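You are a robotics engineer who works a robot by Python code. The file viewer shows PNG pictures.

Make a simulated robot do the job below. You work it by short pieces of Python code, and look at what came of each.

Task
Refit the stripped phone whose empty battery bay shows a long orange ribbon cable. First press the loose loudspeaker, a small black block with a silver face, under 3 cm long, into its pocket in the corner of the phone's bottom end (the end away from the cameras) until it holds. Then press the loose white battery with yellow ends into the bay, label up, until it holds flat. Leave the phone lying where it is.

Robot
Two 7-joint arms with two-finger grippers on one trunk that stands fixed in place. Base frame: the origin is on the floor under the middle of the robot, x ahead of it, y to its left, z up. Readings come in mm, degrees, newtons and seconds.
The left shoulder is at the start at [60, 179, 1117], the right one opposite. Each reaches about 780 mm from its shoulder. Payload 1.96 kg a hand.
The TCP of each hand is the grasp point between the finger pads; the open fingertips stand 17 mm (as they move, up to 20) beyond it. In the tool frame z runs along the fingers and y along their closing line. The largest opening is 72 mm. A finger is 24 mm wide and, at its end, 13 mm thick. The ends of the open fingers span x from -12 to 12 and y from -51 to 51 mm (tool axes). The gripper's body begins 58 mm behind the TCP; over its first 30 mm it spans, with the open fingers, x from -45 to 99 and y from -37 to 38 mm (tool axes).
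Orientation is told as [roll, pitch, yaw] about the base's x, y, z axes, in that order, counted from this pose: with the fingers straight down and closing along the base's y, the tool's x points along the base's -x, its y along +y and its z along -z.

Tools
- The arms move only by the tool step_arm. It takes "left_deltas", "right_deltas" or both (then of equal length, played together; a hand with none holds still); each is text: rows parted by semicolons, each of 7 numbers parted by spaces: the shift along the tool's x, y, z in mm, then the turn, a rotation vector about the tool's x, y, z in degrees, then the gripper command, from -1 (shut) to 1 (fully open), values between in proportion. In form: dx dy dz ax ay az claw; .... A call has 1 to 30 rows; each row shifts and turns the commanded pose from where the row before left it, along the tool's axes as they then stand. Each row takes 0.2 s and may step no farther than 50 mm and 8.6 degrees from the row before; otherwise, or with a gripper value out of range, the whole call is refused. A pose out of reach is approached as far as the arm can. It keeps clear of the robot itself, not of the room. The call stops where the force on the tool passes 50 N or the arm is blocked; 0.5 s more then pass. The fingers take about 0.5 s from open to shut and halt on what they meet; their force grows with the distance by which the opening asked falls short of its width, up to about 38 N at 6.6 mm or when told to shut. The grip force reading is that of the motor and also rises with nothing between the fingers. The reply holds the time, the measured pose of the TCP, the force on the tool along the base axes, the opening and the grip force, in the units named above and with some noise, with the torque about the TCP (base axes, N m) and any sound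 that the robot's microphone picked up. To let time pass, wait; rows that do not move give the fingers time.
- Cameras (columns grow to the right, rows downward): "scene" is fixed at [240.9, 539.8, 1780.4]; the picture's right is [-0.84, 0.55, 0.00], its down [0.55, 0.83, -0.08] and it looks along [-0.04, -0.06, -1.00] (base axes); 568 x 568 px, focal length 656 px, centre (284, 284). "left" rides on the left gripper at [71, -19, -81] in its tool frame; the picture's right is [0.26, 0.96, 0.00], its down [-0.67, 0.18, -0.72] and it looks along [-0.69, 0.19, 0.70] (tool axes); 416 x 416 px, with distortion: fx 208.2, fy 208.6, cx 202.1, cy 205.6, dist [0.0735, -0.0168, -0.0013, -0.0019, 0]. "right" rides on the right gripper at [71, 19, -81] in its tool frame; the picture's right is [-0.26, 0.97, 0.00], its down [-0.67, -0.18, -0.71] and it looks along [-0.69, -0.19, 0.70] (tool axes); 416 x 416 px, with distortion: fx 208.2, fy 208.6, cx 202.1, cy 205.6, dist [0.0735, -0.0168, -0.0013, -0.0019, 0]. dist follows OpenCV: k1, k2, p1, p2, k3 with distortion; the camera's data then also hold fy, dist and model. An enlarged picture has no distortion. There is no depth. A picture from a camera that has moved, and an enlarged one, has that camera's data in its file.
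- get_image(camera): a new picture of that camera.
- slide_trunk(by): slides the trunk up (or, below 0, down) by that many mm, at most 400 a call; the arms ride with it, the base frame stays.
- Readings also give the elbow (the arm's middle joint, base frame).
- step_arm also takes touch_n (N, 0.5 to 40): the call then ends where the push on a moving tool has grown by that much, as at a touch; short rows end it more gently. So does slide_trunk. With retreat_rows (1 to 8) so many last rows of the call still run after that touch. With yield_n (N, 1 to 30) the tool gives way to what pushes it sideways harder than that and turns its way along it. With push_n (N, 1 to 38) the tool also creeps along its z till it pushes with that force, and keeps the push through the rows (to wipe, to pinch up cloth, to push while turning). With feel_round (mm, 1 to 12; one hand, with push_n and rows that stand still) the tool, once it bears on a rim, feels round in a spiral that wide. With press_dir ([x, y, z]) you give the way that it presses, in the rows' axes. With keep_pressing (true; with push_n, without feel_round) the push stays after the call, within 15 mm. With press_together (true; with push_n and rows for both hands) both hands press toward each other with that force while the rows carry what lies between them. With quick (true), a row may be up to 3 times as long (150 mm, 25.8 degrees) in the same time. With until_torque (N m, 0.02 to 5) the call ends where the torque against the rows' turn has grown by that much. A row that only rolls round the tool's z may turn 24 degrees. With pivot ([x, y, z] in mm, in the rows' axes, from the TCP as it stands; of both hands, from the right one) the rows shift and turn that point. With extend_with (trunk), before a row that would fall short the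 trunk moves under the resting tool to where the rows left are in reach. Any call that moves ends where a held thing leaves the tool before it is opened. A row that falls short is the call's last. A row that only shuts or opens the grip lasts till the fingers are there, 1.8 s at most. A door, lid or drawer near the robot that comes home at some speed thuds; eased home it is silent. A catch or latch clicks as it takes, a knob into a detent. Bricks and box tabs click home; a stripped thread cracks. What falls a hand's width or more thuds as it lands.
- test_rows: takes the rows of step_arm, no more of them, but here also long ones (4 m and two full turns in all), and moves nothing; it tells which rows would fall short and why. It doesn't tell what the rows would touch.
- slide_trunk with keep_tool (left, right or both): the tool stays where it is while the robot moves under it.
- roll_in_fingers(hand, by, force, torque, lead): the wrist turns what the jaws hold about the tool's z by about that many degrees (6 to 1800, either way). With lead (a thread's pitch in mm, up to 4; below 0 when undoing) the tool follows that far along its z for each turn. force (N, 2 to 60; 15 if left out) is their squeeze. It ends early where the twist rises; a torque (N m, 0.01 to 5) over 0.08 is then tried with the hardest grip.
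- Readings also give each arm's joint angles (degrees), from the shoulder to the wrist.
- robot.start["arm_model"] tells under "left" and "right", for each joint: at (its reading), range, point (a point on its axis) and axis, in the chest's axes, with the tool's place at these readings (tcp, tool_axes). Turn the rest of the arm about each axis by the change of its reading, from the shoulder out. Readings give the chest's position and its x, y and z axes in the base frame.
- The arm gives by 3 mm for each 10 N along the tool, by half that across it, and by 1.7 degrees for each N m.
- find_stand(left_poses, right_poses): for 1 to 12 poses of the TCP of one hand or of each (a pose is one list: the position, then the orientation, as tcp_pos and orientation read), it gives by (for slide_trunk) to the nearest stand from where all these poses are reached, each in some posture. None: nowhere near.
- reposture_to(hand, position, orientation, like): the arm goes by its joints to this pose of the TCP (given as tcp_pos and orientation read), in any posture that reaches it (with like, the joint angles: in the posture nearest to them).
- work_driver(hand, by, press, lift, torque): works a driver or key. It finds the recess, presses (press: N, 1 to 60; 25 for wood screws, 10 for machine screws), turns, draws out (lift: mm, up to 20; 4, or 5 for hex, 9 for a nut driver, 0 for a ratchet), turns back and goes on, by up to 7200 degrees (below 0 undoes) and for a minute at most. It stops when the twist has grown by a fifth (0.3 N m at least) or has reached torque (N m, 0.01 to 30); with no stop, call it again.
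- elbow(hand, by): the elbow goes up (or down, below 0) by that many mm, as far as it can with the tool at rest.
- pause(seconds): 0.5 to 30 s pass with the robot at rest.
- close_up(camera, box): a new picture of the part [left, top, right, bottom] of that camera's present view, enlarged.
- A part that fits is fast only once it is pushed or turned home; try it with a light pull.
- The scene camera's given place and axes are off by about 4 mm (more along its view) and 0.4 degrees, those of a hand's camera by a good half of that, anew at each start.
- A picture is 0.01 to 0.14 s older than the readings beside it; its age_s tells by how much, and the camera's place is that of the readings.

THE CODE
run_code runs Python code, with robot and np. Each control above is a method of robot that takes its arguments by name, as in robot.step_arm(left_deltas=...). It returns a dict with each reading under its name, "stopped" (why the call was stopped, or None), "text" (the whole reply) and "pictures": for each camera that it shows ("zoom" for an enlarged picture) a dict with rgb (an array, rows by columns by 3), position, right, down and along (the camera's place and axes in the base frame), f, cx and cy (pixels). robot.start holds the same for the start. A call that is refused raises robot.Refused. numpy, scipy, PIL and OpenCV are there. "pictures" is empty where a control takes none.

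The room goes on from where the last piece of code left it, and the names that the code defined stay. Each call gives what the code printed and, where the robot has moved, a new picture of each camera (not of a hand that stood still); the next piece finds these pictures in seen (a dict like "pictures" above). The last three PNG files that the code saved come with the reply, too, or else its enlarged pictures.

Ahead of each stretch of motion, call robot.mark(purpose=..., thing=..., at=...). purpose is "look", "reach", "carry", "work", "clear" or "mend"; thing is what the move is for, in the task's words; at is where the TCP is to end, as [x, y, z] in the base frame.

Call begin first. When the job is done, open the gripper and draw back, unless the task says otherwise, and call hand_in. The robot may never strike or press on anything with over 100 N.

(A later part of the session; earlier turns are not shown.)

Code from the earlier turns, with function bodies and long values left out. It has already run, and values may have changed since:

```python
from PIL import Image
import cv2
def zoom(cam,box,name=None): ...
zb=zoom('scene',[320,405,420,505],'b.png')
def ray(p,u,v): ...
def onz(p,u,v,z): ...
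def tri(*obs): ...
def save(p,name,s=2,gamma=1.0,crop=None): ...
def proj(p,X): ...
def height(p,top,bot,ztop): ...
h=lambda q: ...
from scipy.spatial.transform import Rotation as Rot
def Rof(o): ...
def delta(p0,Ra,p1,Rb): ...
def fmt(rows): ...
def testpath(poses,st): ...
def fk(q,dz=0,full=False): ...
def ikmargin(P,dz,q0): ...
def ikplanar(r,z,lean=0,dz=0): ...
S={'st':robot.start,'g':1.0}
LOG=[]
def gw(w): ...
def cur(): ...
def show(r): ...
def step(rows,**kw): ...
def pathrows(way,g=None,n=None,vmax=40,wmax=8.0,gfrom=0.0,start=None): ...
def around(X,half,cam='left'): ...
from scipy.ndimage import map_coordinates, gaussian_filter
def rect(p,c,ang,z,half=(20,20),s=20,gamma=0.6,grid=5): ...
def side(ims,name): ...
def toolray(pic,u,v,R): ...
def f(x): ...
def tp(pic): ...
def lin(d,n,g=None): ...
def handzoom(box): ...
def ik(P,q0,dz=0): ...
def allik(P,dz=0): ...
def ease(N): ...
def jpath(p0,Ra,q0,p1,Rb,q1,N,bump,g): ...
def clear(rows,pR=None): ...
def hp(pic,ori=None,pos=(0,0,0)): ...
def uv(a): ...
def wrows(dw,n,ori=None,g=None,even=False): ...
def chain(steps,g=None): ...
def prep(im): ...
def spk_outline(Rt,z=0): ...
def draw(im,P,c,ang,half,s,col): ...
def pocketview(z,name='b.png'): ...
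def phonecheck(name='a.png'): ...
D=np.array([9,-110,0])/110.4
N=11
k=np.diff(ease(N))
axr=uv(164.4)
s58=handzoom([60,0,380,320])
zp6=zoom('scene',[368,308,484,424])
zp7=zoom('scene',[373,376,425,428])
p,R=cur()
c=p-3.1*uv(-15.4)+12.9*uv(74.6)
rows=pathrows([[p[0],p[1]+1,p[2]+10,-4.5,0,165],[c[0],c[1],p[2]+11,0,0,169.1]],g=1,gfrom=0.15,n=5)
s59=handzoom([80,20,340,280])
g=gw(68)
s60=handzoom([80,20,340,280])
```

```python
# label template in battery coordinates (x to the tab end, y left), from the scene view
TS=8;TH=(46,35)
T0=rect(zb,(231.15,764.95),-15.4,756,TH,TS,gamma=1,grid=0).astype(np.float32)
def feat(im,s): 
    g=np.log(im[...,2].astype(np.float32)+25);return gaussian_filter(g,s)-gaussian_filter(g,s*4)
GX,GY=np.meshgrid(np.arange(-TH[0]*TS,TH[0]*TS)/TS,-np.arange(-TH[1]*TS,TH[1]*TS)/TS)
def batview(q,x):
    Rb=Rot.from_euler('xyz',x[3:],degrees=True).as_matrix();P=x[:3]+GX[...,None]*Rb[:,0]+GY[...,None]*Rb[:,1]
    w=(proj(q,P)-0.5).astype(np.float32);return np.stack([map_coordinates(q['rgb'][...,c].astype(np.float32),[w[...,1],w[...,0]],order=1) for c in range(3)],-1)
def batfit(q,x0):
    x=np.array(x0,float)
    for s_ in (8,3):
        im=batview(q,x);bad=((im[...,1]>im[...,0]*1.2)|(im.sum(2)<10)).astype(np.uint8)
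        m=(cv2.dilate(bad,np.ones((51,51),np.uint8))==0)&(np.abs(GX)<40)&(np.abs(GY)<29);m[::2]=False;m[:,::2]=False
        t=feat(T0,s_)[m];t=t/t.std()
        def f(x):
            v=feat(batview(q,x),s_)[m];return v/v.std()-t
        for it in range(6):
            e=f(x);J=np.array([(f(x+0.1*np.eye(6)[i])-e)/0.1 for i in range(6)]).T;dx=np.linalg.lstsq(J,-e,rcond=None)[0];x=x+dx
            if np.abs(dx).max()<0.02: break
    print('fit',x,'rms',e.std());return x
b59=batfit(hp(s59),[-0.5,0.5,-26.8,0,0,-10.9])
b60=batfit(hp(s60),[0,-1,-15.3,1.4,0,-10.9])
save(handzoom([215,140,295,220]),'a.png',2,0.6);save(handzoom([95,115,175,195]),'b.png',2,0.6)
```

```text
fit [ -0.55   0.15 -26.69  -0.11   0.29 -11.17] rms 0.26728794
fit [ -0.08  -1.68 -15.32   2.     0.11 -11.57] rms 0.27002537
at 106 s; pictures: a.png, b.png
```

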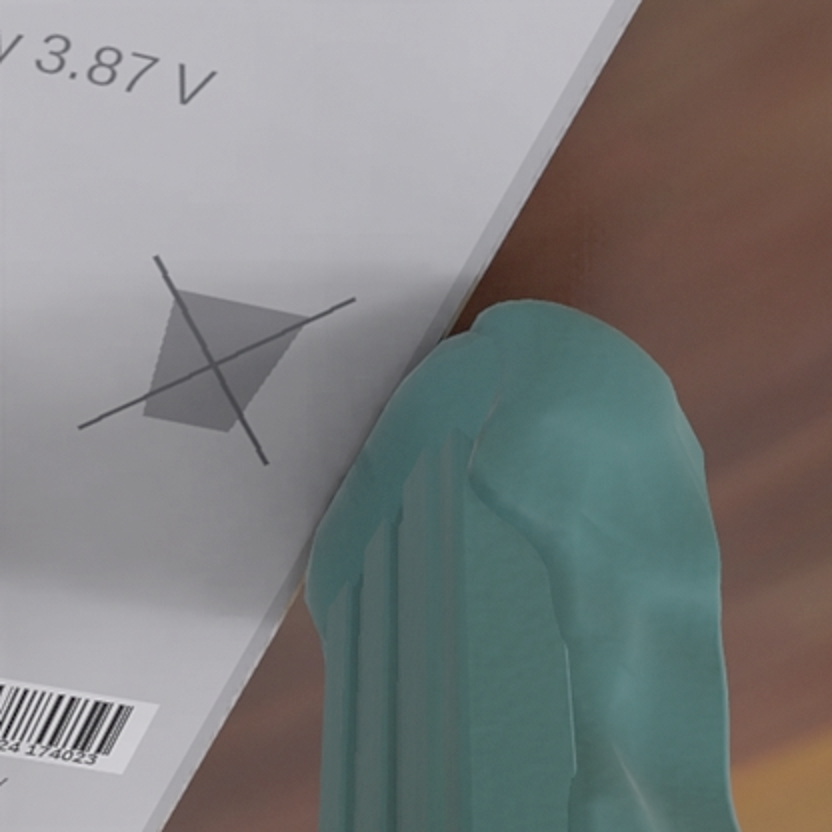

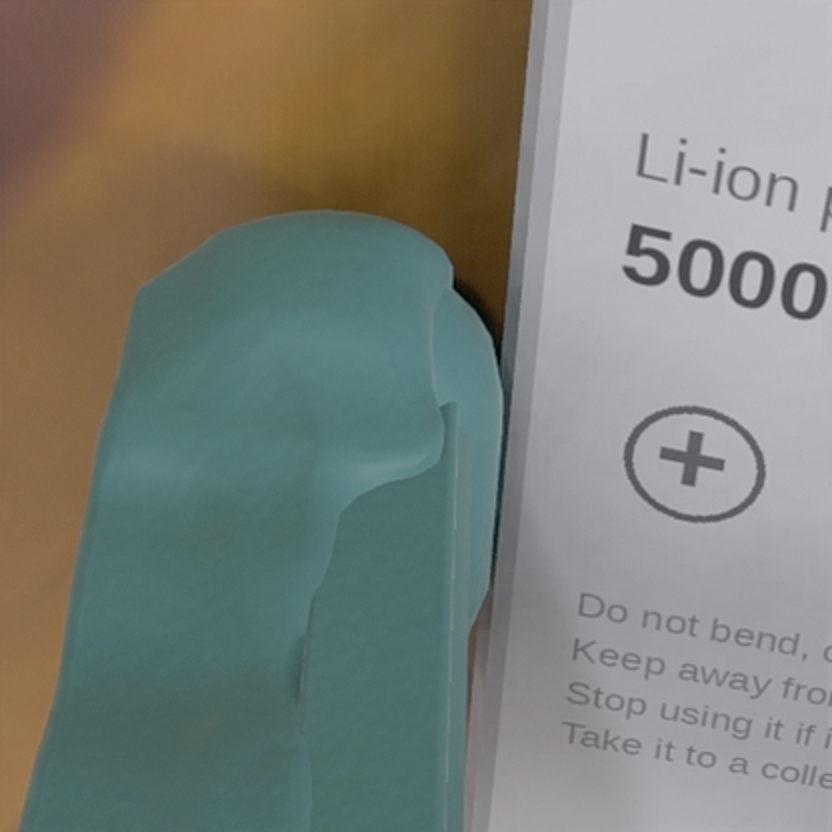

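```python
robot.mark(purpose='mend',thing='battery',at=[235,659,777])
g=gw(66)
r=step([[0,0,0,0,0,0,g]]+chain([(-0.8*uv(79)+[0,0,-1.5],[0,0,-0.3],g),([0,0,-2],[0,0,0],g),([0,0,-1.5],[0,0,0],g),([0,0,0],[0,0,0],g),([0,0,0],[0,0,0],g)]))
s61=handzoom([80,20,340,280]);b61=batfit(hp(s61),[0,-0.5,-13.5,0,0,-11.4])
```

```text
t 109.3 pos [235.1, 658.0, 779.3] ori [0.1, 0.1, 168.7] F [-0.3, 1.1, 12.3] M [-0.05, 0.02, -0.01] w 65.2 gf 0.1 q [59.3, 73.4, -18.5, 64.4, 25.3, 45.9, 85.9] stop None
{"left joints allow a turn about the tool's z of": [290.0, -100.0]}
fit [  1.59  -0.7  -13.36  -0.18   0.11 -12.  ] rms 0.2709256
at 109 s; pictures: scene, left, 248_zoom.png
```

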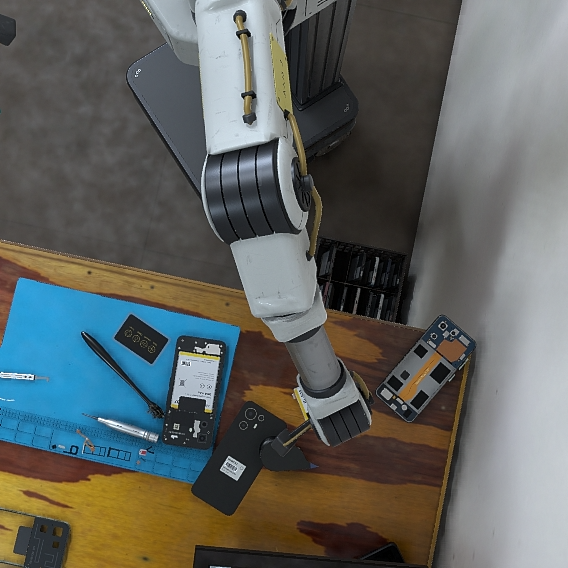

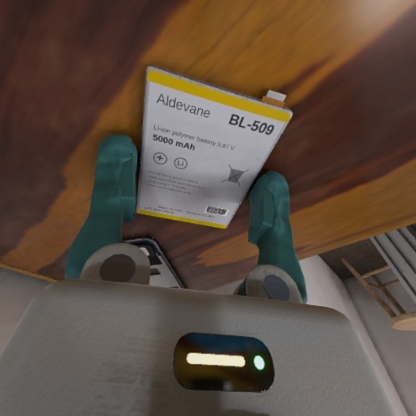

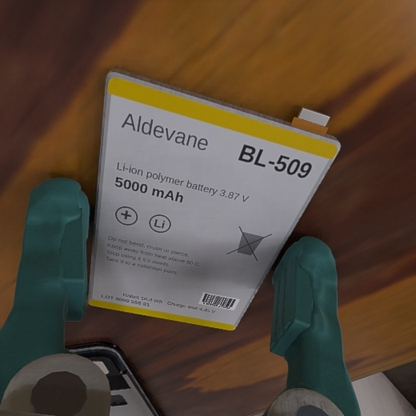

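```python
r=step(chain([([0,0,-1.5],[0,0,0])])+[[0,0,0,0,0,0,gw(60.7)]])
s62=handzoom([80,20,340,280]);b62=batfit(hp(s62),b61)
```

```text
t 110.9 pos [235.4, 657.7, 779.3] ori [0.7, -0.1, 168.7] F [-1.3, -5.6, 18.8] M [-0.72, 0.08, -0.01] w 68.7 gf 6.7 q [59.3, 73.9, -18.7, 63.5, 25.1, 46.9, 86.1] stop None
{"left joints allow a turn about the tool's z of": [290.0, -100.0]}
fit [  0.34  -6.13 -13.36   0.04   0.32 -11.72] rms 0.25937092
at 111 s; pictures: scene, left, 251_zoom.png
```

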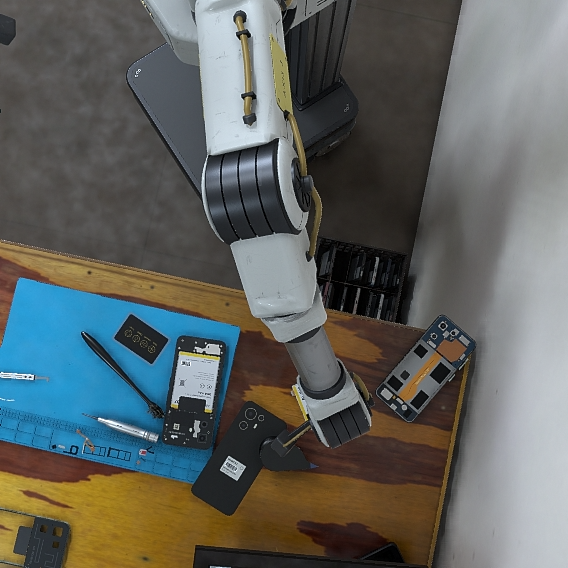

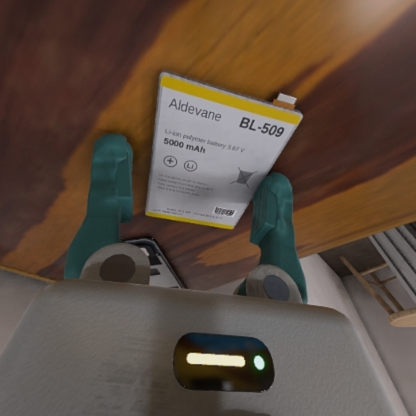

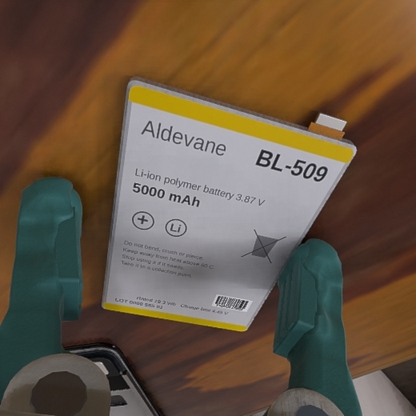

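```python
print(LOG[-1]['text'])
r=robot.pause(seconds=0.5);S['st']=r;show(r)
s63=handzoom([80,20,340,280]);b63=batfit(hp(s63),b62)
save(handzoom([225,145,305,225]),'a.png',2,0.6)
```

```text
t: 110.9
left_tcp_pos: [235.4, 657.7, 779.3]
left_orientation: [0.7, -0.1, 168.7]
left_force: [-1.3, -5.6, 18.8]
left_moment: [-0.72, 0.08, -0.01]
left_width: 68.7
left_grip_force: 6.7
left_joint angles: [59.3, 73.9, -18.7, 63.5, 25.1, 46.9, 86.1]
left_elbow: [185.1, 415.7, 1159.4]
right_tcp_pos: [398.6, 56.6, 963.6]
right_orientation: [-0.2, 0.1, 0.0]
right_force: [0.0, -0.2, -0.4]
right_moment: [-0.01, 0.01, -0.02]
right_width: 71.6
right_grip_force: 0.1
right_joint angles: [-28.6, 28.3, 7.4, 104.6, -4.8, 47.4, 38.3]
right_elbow: [197.0, -100.3, 1336.6]
left joints allow a turn about the tool's z of: [290.0, -100.0]
trunk travel left (down, up): [-662.0, 328.0]
chest position: [-0.0, -0.2, 1117.1]
chest axes: [[1.0, -0.0001, -0.0006], [0.0001, 1.0, -0.0004], [0.0006, 0.0004, 1.0]]
t 111.5 pos [233.9, 657.9, 779.6] ori [0.8, 0.0, 168.7] F [0.8, 0.5, 18.9] M [-0.62, 0.15, 0.02] w 60.9 gf 0.6 q [59.3, 74.0, -18.8, 62.9, 25.0, 47.6, 86.4] stop None
fit [  1.04  -2.63 -14.87   0.37  -0.09 -11.58] rms 0.26838458
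at 112 s; pictures: scene, a.png
```

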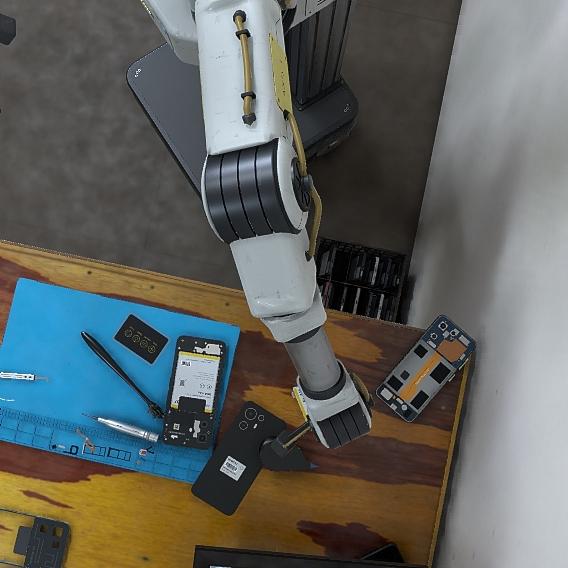

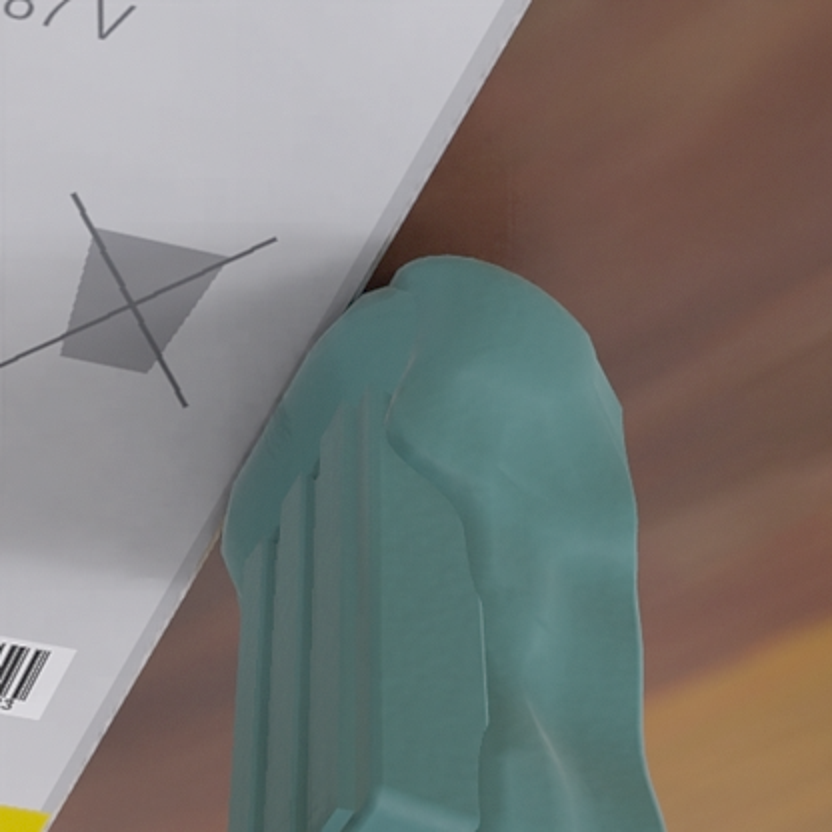

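```python
g0=S['g'];g=gw(66.5);ax=uv(168.7)
r=step(chain([([0,0,4.5],[0,0,0],g0),([0,0,3],[0,0,0],g0),([0.5,-1.2,0],-0.15*ax,g),([0.5,-1.2,-0.5],-0.15*ax+[0,0,-0.2],g),([0,0,-1.7],[0,0,0],g),([0,0,-1.7],[0,0,0],g),([0,0,0],[0,0,0],g),([0,0,0],[0,0,0],g)]))
s64=handzoom([80,20,340,280]);b64=batfit(hp(s64),[0,0,-13.6,0,0,-11.6]);save(s64,'a.png',1.5,0.6)
```

```text
t 113.2 pos [233.9, 657.9, 781.5] ori [0.2, -0.1, 168.7] F [-1.7, 4.1, 12.9] M [-0.44, 0.12, -0.04] w 66.0 gf 0.0 q [58.9, 72.9, -18.8, 64.9, 25.1, 46.1, 86.0] stop None
{"left joints allow a turn about the tool's z of": [290.0, -100.0]}
fit [  0.5   -5.03 -14.86   1.67   0.09 -11.26] rms 0.2626168
at 113 s; pictures: scene, left, a.png
```

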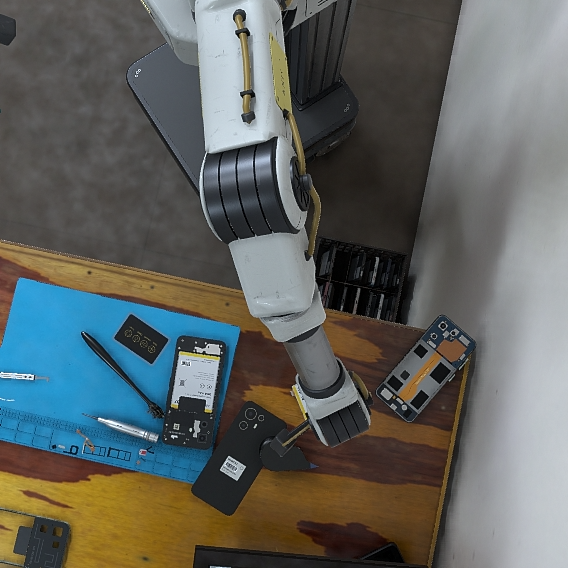

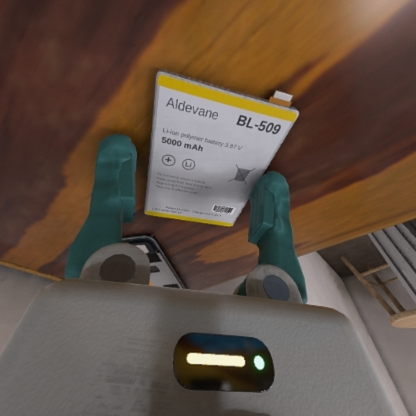

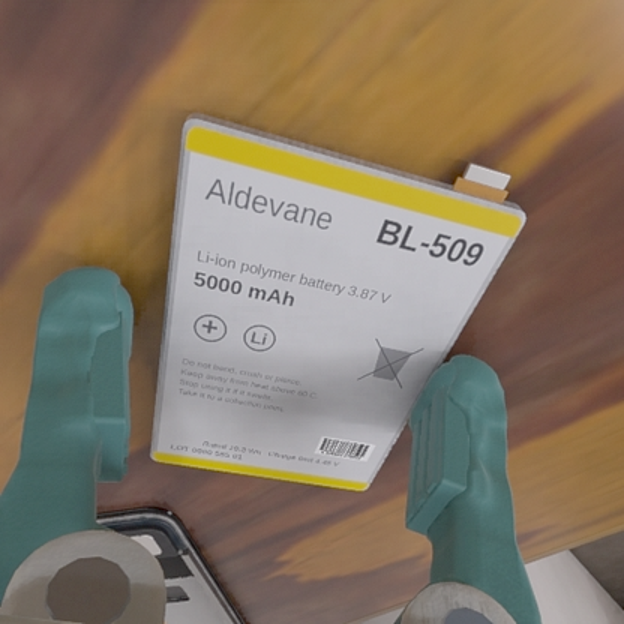

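```python
g=S['g']
r=step(chain([([0,0,5],[0,0,0]),([0,0,5],[0,0,0]),([0,-1.0,0],[0,0,0]),([0.4,-4.0,0],[0,0,0])]))
s65=handzoom([80,20,340,280]);b65=batfit(hp(s65),[0,0,-20,0,0,-11.4])
r=step(chain([(np.r_[b65[:2],-1],[0,0,0])]+[([0,0,-1.0],[0,0,0])]*11),touch_n=6)
s66=handzoom([80,20,340,280]);b66=batfit(hp(s66),[0,0,-14,0,0,-11.4]);save(s66,'a.png',1.5,0.6)
```

```text
t 114.4 pos [235.3, 649.5, 785.1] ori [-0.2, -0.1, 168.8] F [0.2, -0.1, -0.2] M [0.0, 0.01, -0.05] w 66.0 gf 0.1 q [58.0, 70.4, -18.6, 69.0, 25.4, 44.2, 85.6] stop None
{"left joints allow a turn about the tool's z of": [300.0, -100.0]}
fit [ -0.65   0.32 -20.17  -0.04   0.19 -11.23] rms 0.27166685
t 117.1 pos [235.4, 651.0, 778.7] ori [-0.1, -0.1, 168.8] F [-0.6, 0.4, 0.4] M [-0.05, 0.0, 0.0] w 66.0 gf 0.2 q [58.3, 71.6, -18.5, 68.0, 25.5, 44.0, 85.6] stop stopped in row 11 (left hand): the force on the tool changed by as much as was asked; the commanded pose now lies on the row's line, as far along as the tool got
{"left joints allow a turn about the tool's z of": [300.0, -100.0], 'stopped in row 11 (left hand)': "the force on the tool changed by as much as was asked; the commanded pose now lies on the row's line, as far along as the tool got"}
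fit [  0.38  -0.05 -13.37  -0.02   0.14 -11.2 ] rms 0.27597272
at 117 s; pictures: scene, left, a.png
```

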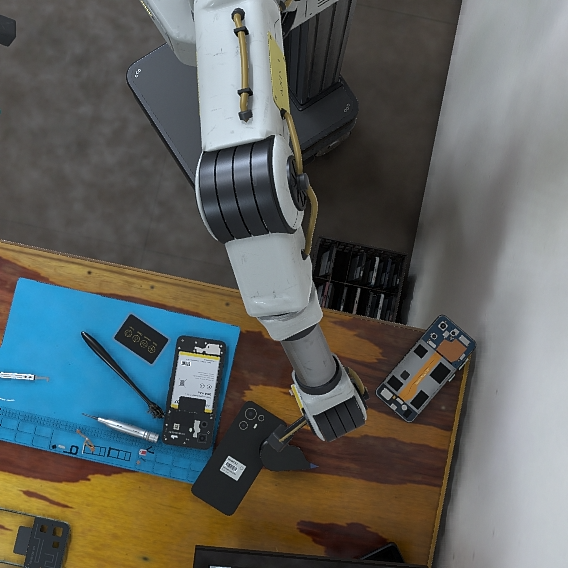

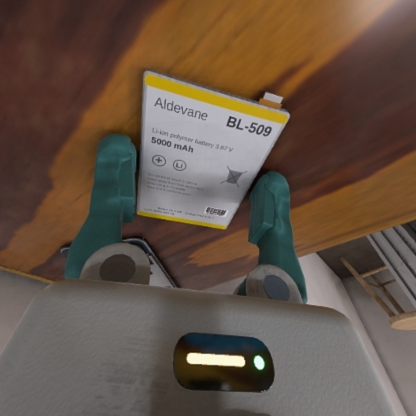

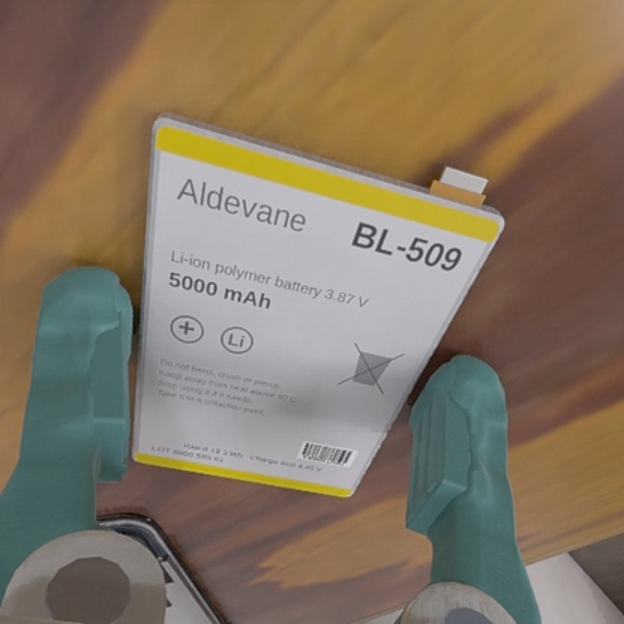

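```python
zA=handzoom([95,115,175,195]);zB=handzoom([220,145,300,225])
r=step(chain([([0,0,-0.9],[0,0,0])])+[[0,0,0,0,0,0,gw(62.2)],[0,0,0,0,0,0,gw(62.2)]])
s67=handzoom([80,20,340,280]);b67=batfit(hp(s67),b66)
zC=handzoom([95,115,175,195]);zD=handzoom([220,145,300,225])
Image.fromarray(np.vstack([np.hstack([rect(hp(z),s_*32*uv(78.8),-11.2,-13.4,(18,9),24,grid=2) for z in zz]) for zz,s_ in (((zA,zC),1),((zB,zD),-1))])).save('a.png')
```

```text
t 117.8 pos [235.3, 651.1, 779.1] ori [0.0, 0.0, 168.6] F [0.9, -2.0, 4.4] M [-0.02, 0.0, -0.01] w 62.0 gf 0.1 q [58.4, 71.8, -18.5, 67.6, 25.5, 44.3, 85.6] stop None
{"left joints allow a turn about the tool's z of": [300.0, -100.0]}
fit [  0.41  -0.43 -13.8   -0.07   0.04 -11.36] rms 0.27409565
at 118 s; pictures: scene, left, a.png
```

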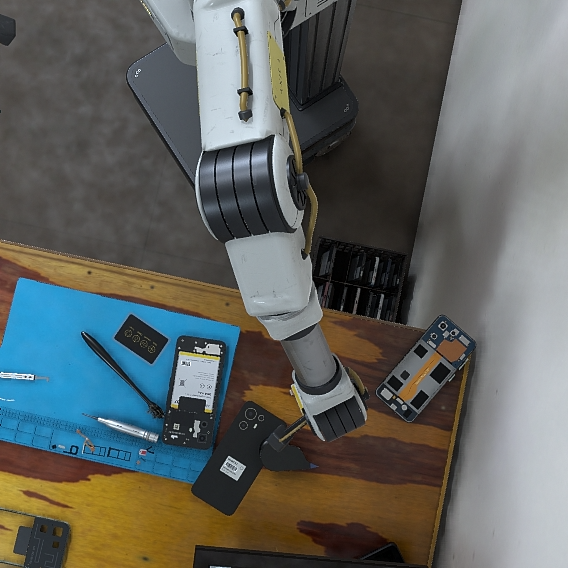

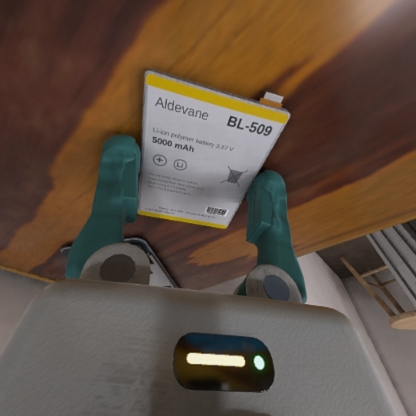

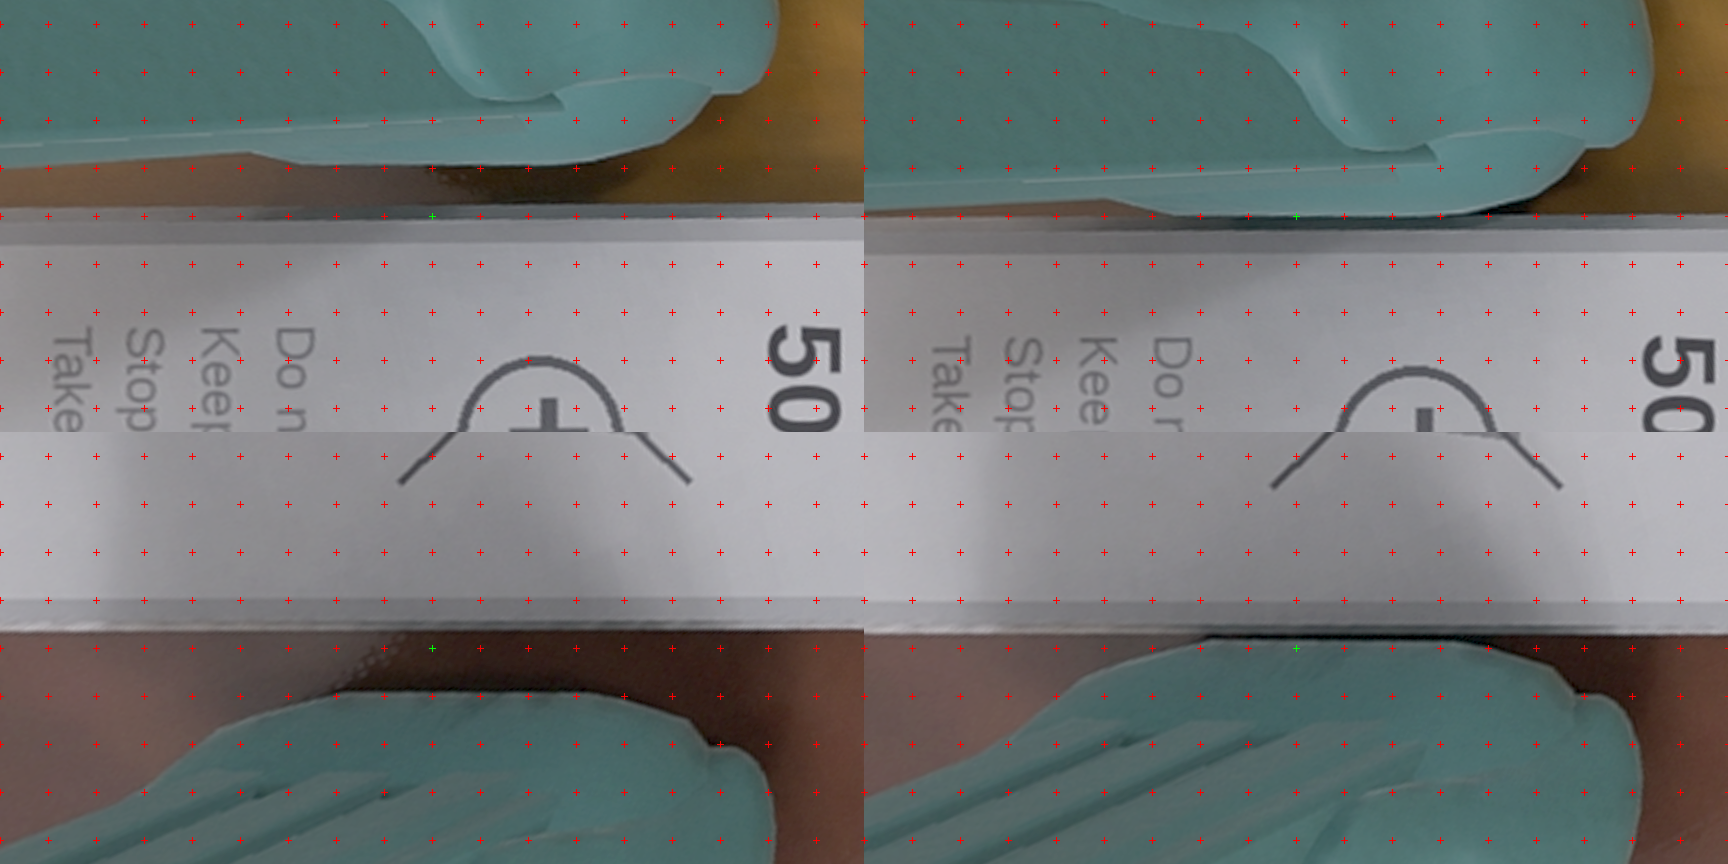

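```python
r=step([[0,0,0,0,0,0,gw(59.1)]]*2)
s68=handzoom([80,20,340,280]);b68=batfit(hp(s68),b67)
zE=handzoom([95,115,175,195]);zF=handzoom([220,145,300,225])
Image.fromarray(np.vstack([np.hstack([rect(hp(z),s_*32*uv(78.8),-11.2,-13.4,(18,9),24,grid=2) for z in zz]) for zz,s_ in (((zC,zE),1),((zD,zF),-1))])).save('a.png')
```

```text
t 118.6 pos [235.9, 651.3, 781.6] ori [-0.1, 0.1, 168.7] F [0.0, 1.1, 10.1] M [-0.29, 0.1, -0.01] w 59.4 gf 4.8 q [58.4, 71.4, -18.5, 67.8, 25.5, 44.4, 85.4] stop None
{"left joints allow a turn about the tool's z of": [300.0, -100.0]}
fit [  0.22  -1.55 -15.29   2.51   0.13 -11.27] rms 0.2658943
at 119 s; pictures: scene, a.png
```

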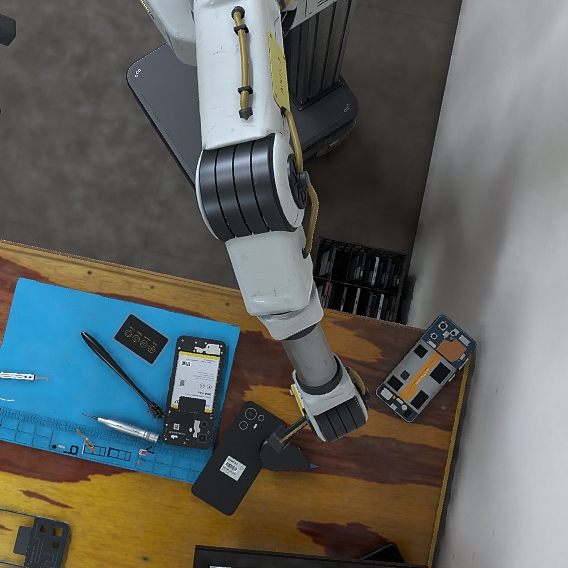

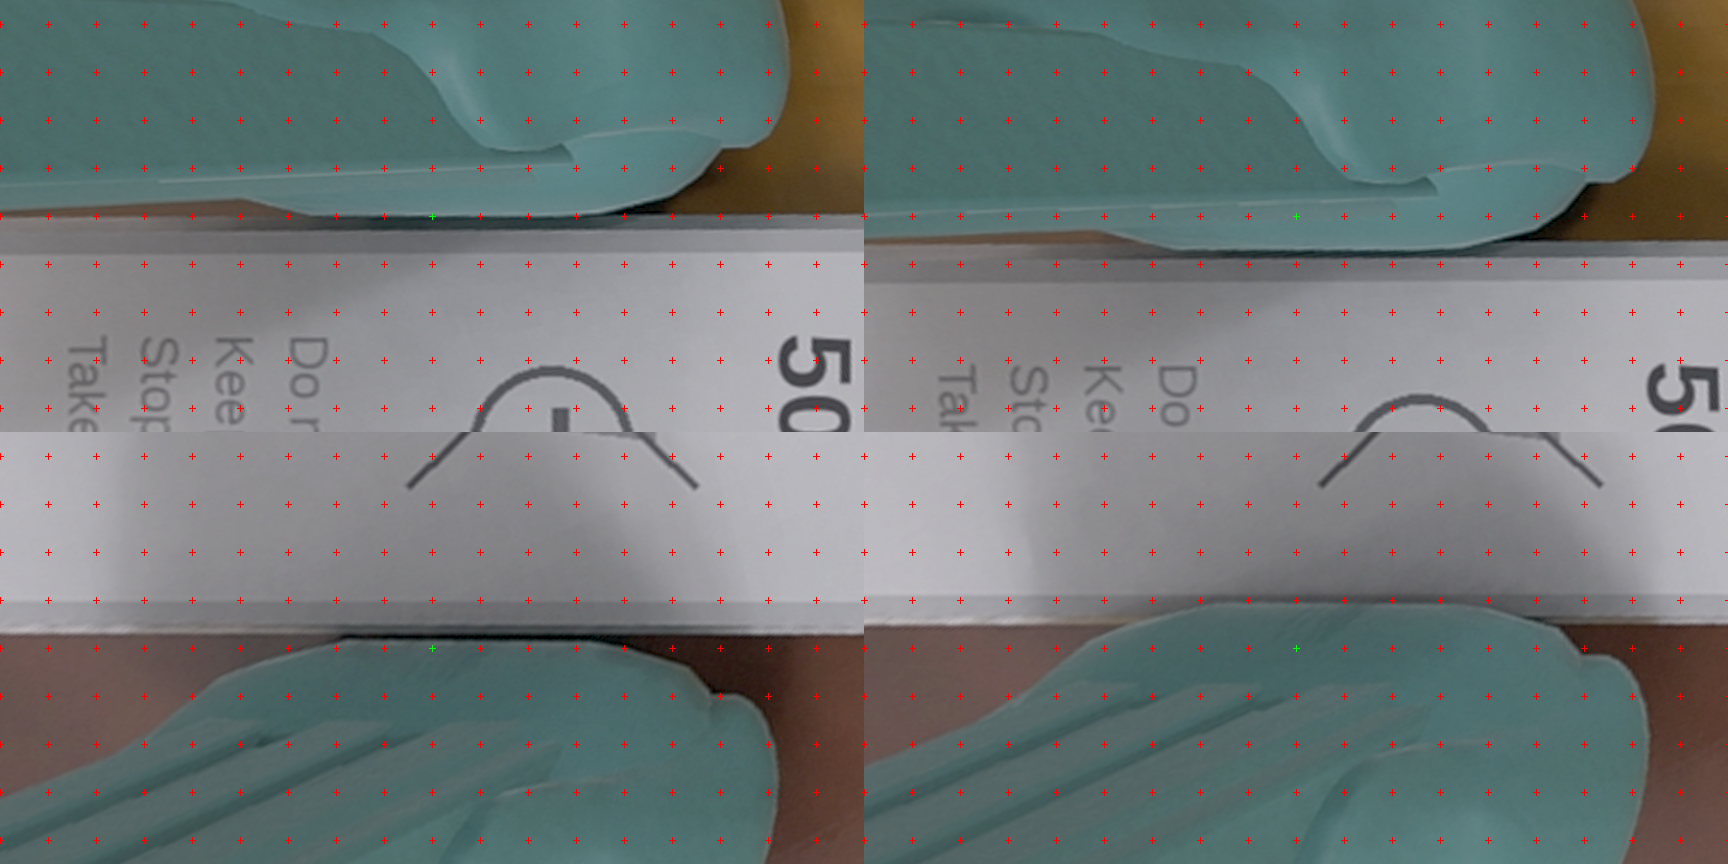

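```python
robot.mark(purpose='mend',thing='battery',at=[165,553,779])
g0=S['g'];g=gw(66.5)
r=step(chain([([0,0,4],[0,0,0],g0),([0,0,2.5],[0,0,0],g0),([0,-0.7,0],[0,0,0],g),([0,-0.6,-1],[0,0,0],g)]))
r=step(chain([([0,0,-1.5],[0,0,0])]*7),touch_n=5)
s69=handzoom([80,20,340,280]);b69=batfit(hp(s69),[0,0,-13.6,0,0,-11.3])
if abs(b69[1])<1.8 and b69[2]>-14.5:
    g=gw(62.6)
    r=step(chain([([0,0,-0.6],[0,0,0],g),(2*uv(258),[0,0,0],g)]))
    rows=[];th=0
    for d,a in [(5,3),(10,5),(13,6),(14,6),(14,6),(12,5),(9,4),(4,2)]:
        rows.append((d*uv(258.7-th-a/2),[0,0,-a]));th+=a
    r=step(chain(rows),push_n=3)
    s70=handzoom([60,0,380,320]);b70=batfit(hp(s70),[0,0,-13.8,0,0,-11.3-th+3])
    side([rect(hp(s70),(0,0),135,-17.9,(70,70),7)],'a.png')
```

```text
t 119.7 pos [233.5, 649.4, 783.3] ori [0.0, 0.0, 168.7] F [0.1, -0.1, 0.8] M [0.01, -0.01, 0.0] w 66.6 gf 0.1 q [58.2, 70.5, -18.5, 69.1, 25.5, 44.2, 85.2] stop None
{"left joints allow a turn about the tool's z of": [300.0, -100.0]}
t 121.5 pos [235.3, 648.9, 778.5] ori [0.0, 0.0, 168.7] F [-1.3, 0.6, 0.6] M [0.02, 0.05, -0.02] w 66.6 gf 0.4 q [58.3, 71.4, -18.4, 68.4, 25.7, 43.9, 85.3] stop stopped in row 6 (left hand): the force on the tool changed by as much as was asked; the commanded pose now lies on the row's line, as far along as the tool got
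{"left joints allow a turn about the tool's z of": [300.0, -100.0], 'stopped in row 6 (left hand)': "the force on the tool changed by as much as was asked; the commanded pose now lies on the row's line, as far along as the tool got"}
fit [ -0.04  -0.99 -13.24  -0.07   0.16 -11.2 ] rms 0.27641913
t 122.5 pos [234.0, 647.2, 780.2] ori [-0.3, 0.2, 168.7] F [0.7, 2.5, 4.6] M [-0.1, 0.03, 0.04] w 62.9 gf 0.1 q [58.2, 70.8, -18.3, 69.5, 25.8, 43.2, 85.0] stop None
{"left joints allow a turn about the tool's z of": [300.0, -100.0]}
t 124.6 pos [195.3, 579.2, 779.7] ori [-0.5, -0.1, 131.5] F [0.4, 0.8, 4.1] M [0.13, -0.1, 0.06] w 63.3 gf 0.8 q [64.2, 58.0, -8.8, 95.5, 16.6, 27.2, 47.8] stop None
{"left joints allow a turn about the tool's z of": [270.0, -150.0]}
fit [  0.36   0.16 -14.5   -0.16   0.19 -41.93] rms 0.3719379
at 125 s; pictures: scene, left, a.png
```

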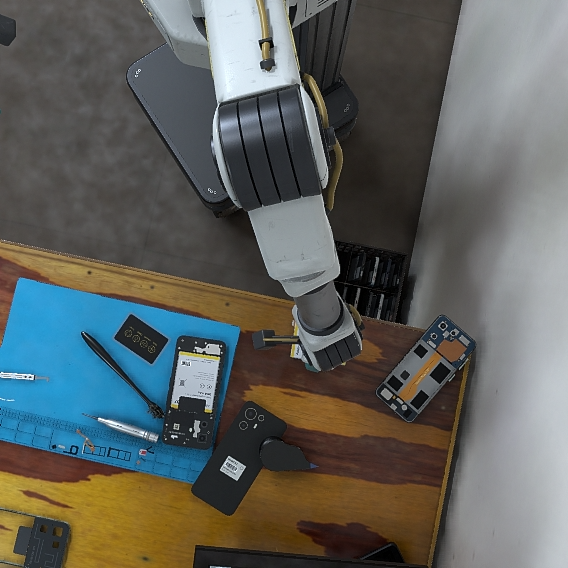

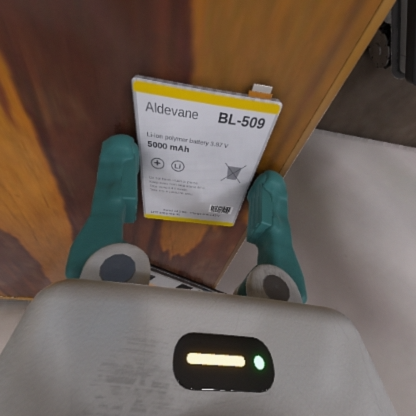

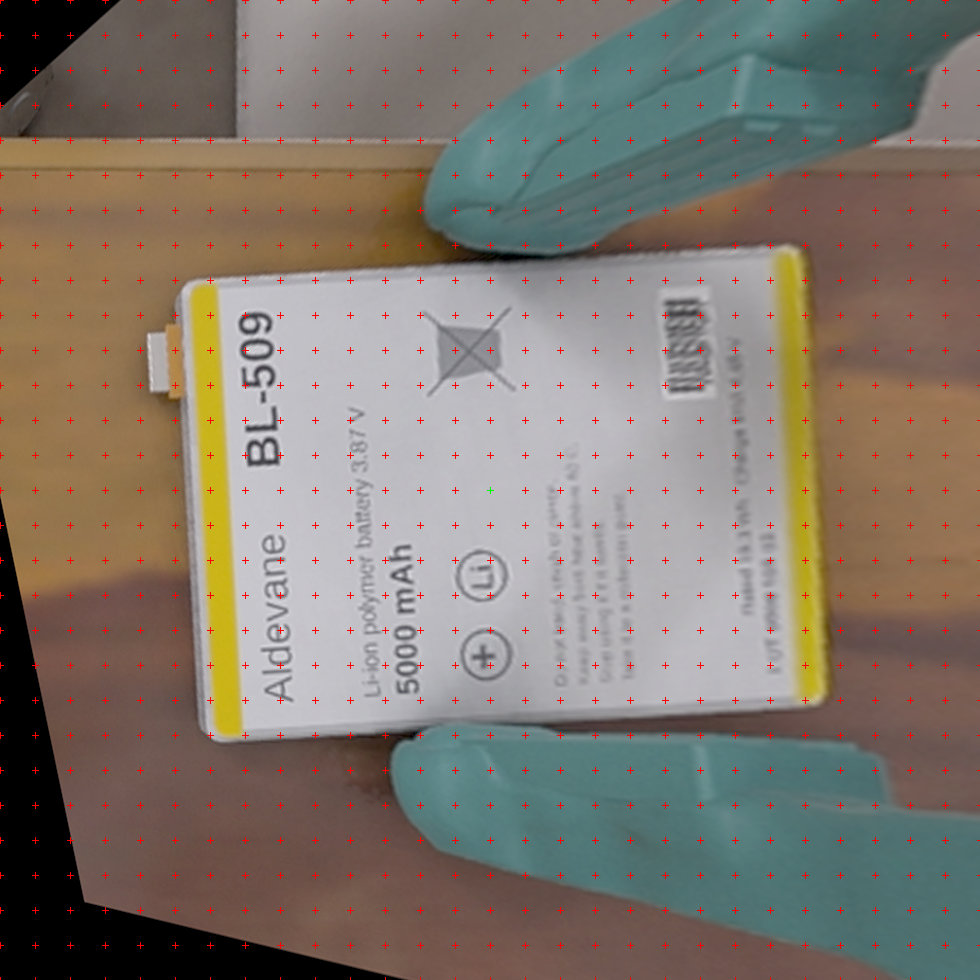

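```python
r=step(chain([(d*uv(223),[0,0,0]) for d in (3,5,5,5,4)]),push_n=2.5,touch_n=8)
s71=handzoom([60,0,380,320]);b71=batfit(hp(s71),b70)
side([rect(hp(s71),(0,0),135,b71[2]-4.1,(70,70),7)],'a.png')
```

```text
t 126.2 pos [182.5, 568.5, 779.5] ori [-0.8, -0.2, 131.4] F [3.6, 3.2, -0.6] M [0.06, -0.05, 0.03] w 63.5 gf 2.5 q [65.7, 56.1, -8.0, 99.9, 17.0, 24.3, 45.8] stop stopped in row 5 (left hand): the force on the tool changed by as much as was asked; the commanded pose now lies on the row's line, as far along as the tool got
{"left joints allow a turn about the tool's z of": [280.0, -160.0], 'stopped in row 5 (left hand)': "the force on the tool changed by as much as was asked; the commanded pose now lies on the row's line, as far along as the tool got"}
fit [  0.49   2.29 -15.12   0.1    0.26 -45.42] rms 0.3686768
at 126 s; pictures: scene, left, a.png
```

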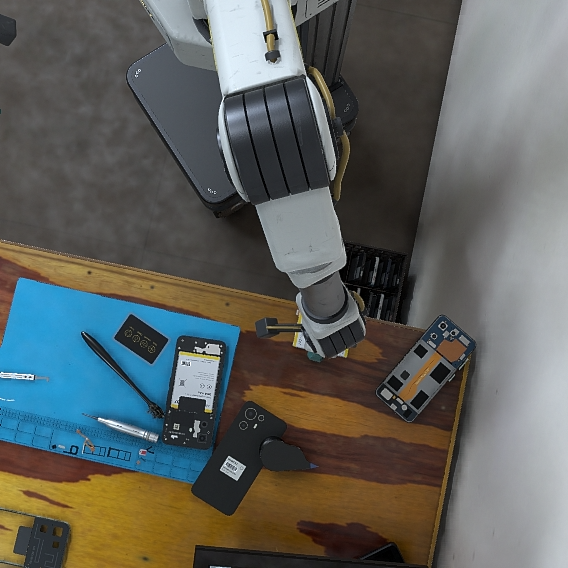

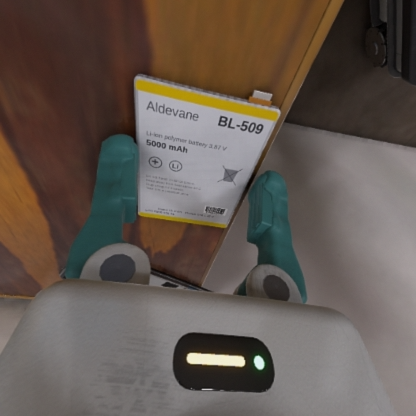

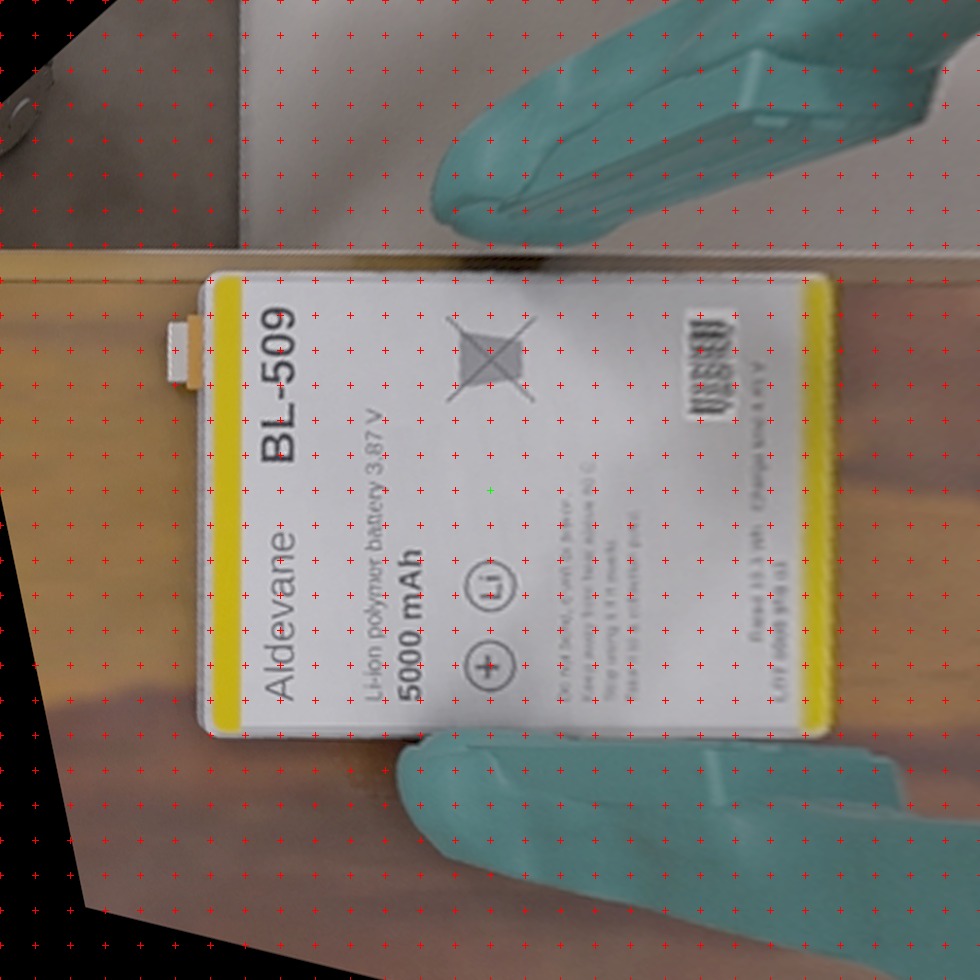

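```python
rows=[(d*uv(42),[0,0,-a]) for d,a in [(4,0),(8,1),(9,3),(7,6),(2,8)]]+[([0,0,0],[0,0,-8.2])]*10+[([0,0,0],[0,0,-4])]
r=step(chain(rows),push_n=3)
s72=handzoom([60,0,380,320]);b72=batfit(hp(s72),[0,0,-14.2,0,0,r['left_orientation'][2]-180+6.5])
side([rect(hp(s72),(0,0),135,b72[2]-4.1,(70,70),7)],'a.png')
```

```text
t 129.8 pos [204.5, 588.0, 781.9] ori [-0.8, -0.2, 27.4] F [0.0, 0.2, 2.1] M [-0.01, 0.0, 0.02] w 62.6 gf 0.3 q [79.7, 59.6, 11.0, 91.5, -17.2, 30.9, -31.7] stop None
{"left joints allow a turn about the tool's z of": [170.0, -260.0]}
fit [   4.21   11.5   -31.14   16.55   20.96 -150.51] rms 1.2228371
at 130 s; pictures: scene, left, a.png
```

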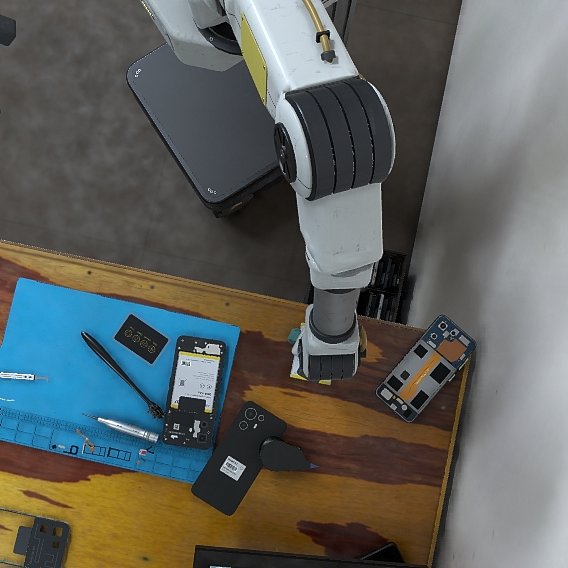

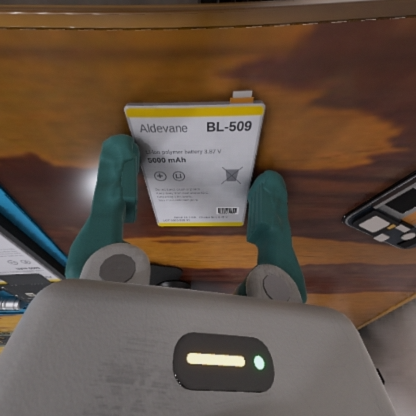

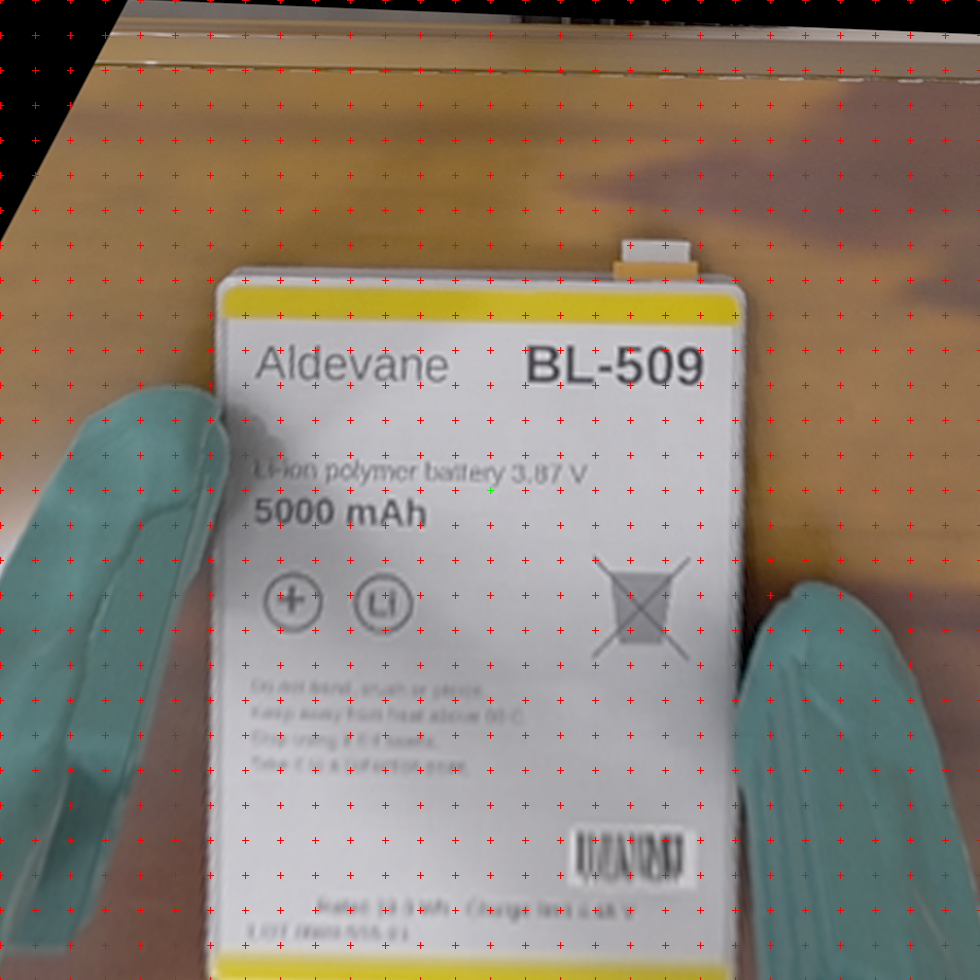

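```python
def batsearch(q,x0,dxs=(-6,-3,0,3,6),das=(-4,0,4)):
    t=feat(T0,8)[::4,::4];m0=((np.abs(GX)<40)&(np.abs(GY)<27))[::4,::4];best=None
    for dx in dxs:
        for da in das:
            x=np.array(x0,float);x[:3]+=dx*uv(x[5]);x[5]+=da;v=feat(batview(q,x),8)[::4,::4];c=np.corrcoef(v[m0],t[m0])[0,1]
            if best is None or c>best[0]: best=(c,x)
    return batfit(q,best[1])
b72=batsearch(hp(s72),[0,0,-15.5,0,0,-136],das=(0,))
side([rect(hp(s72),(0,0),135,b72[2]-4.1,(70,75),6)],'a.png')
```

```text
fit [   5.03    4.52  -17.17   -0.22    0.36 -136.04] rms 0.38238198
at 130 s; pictures: a.png
```

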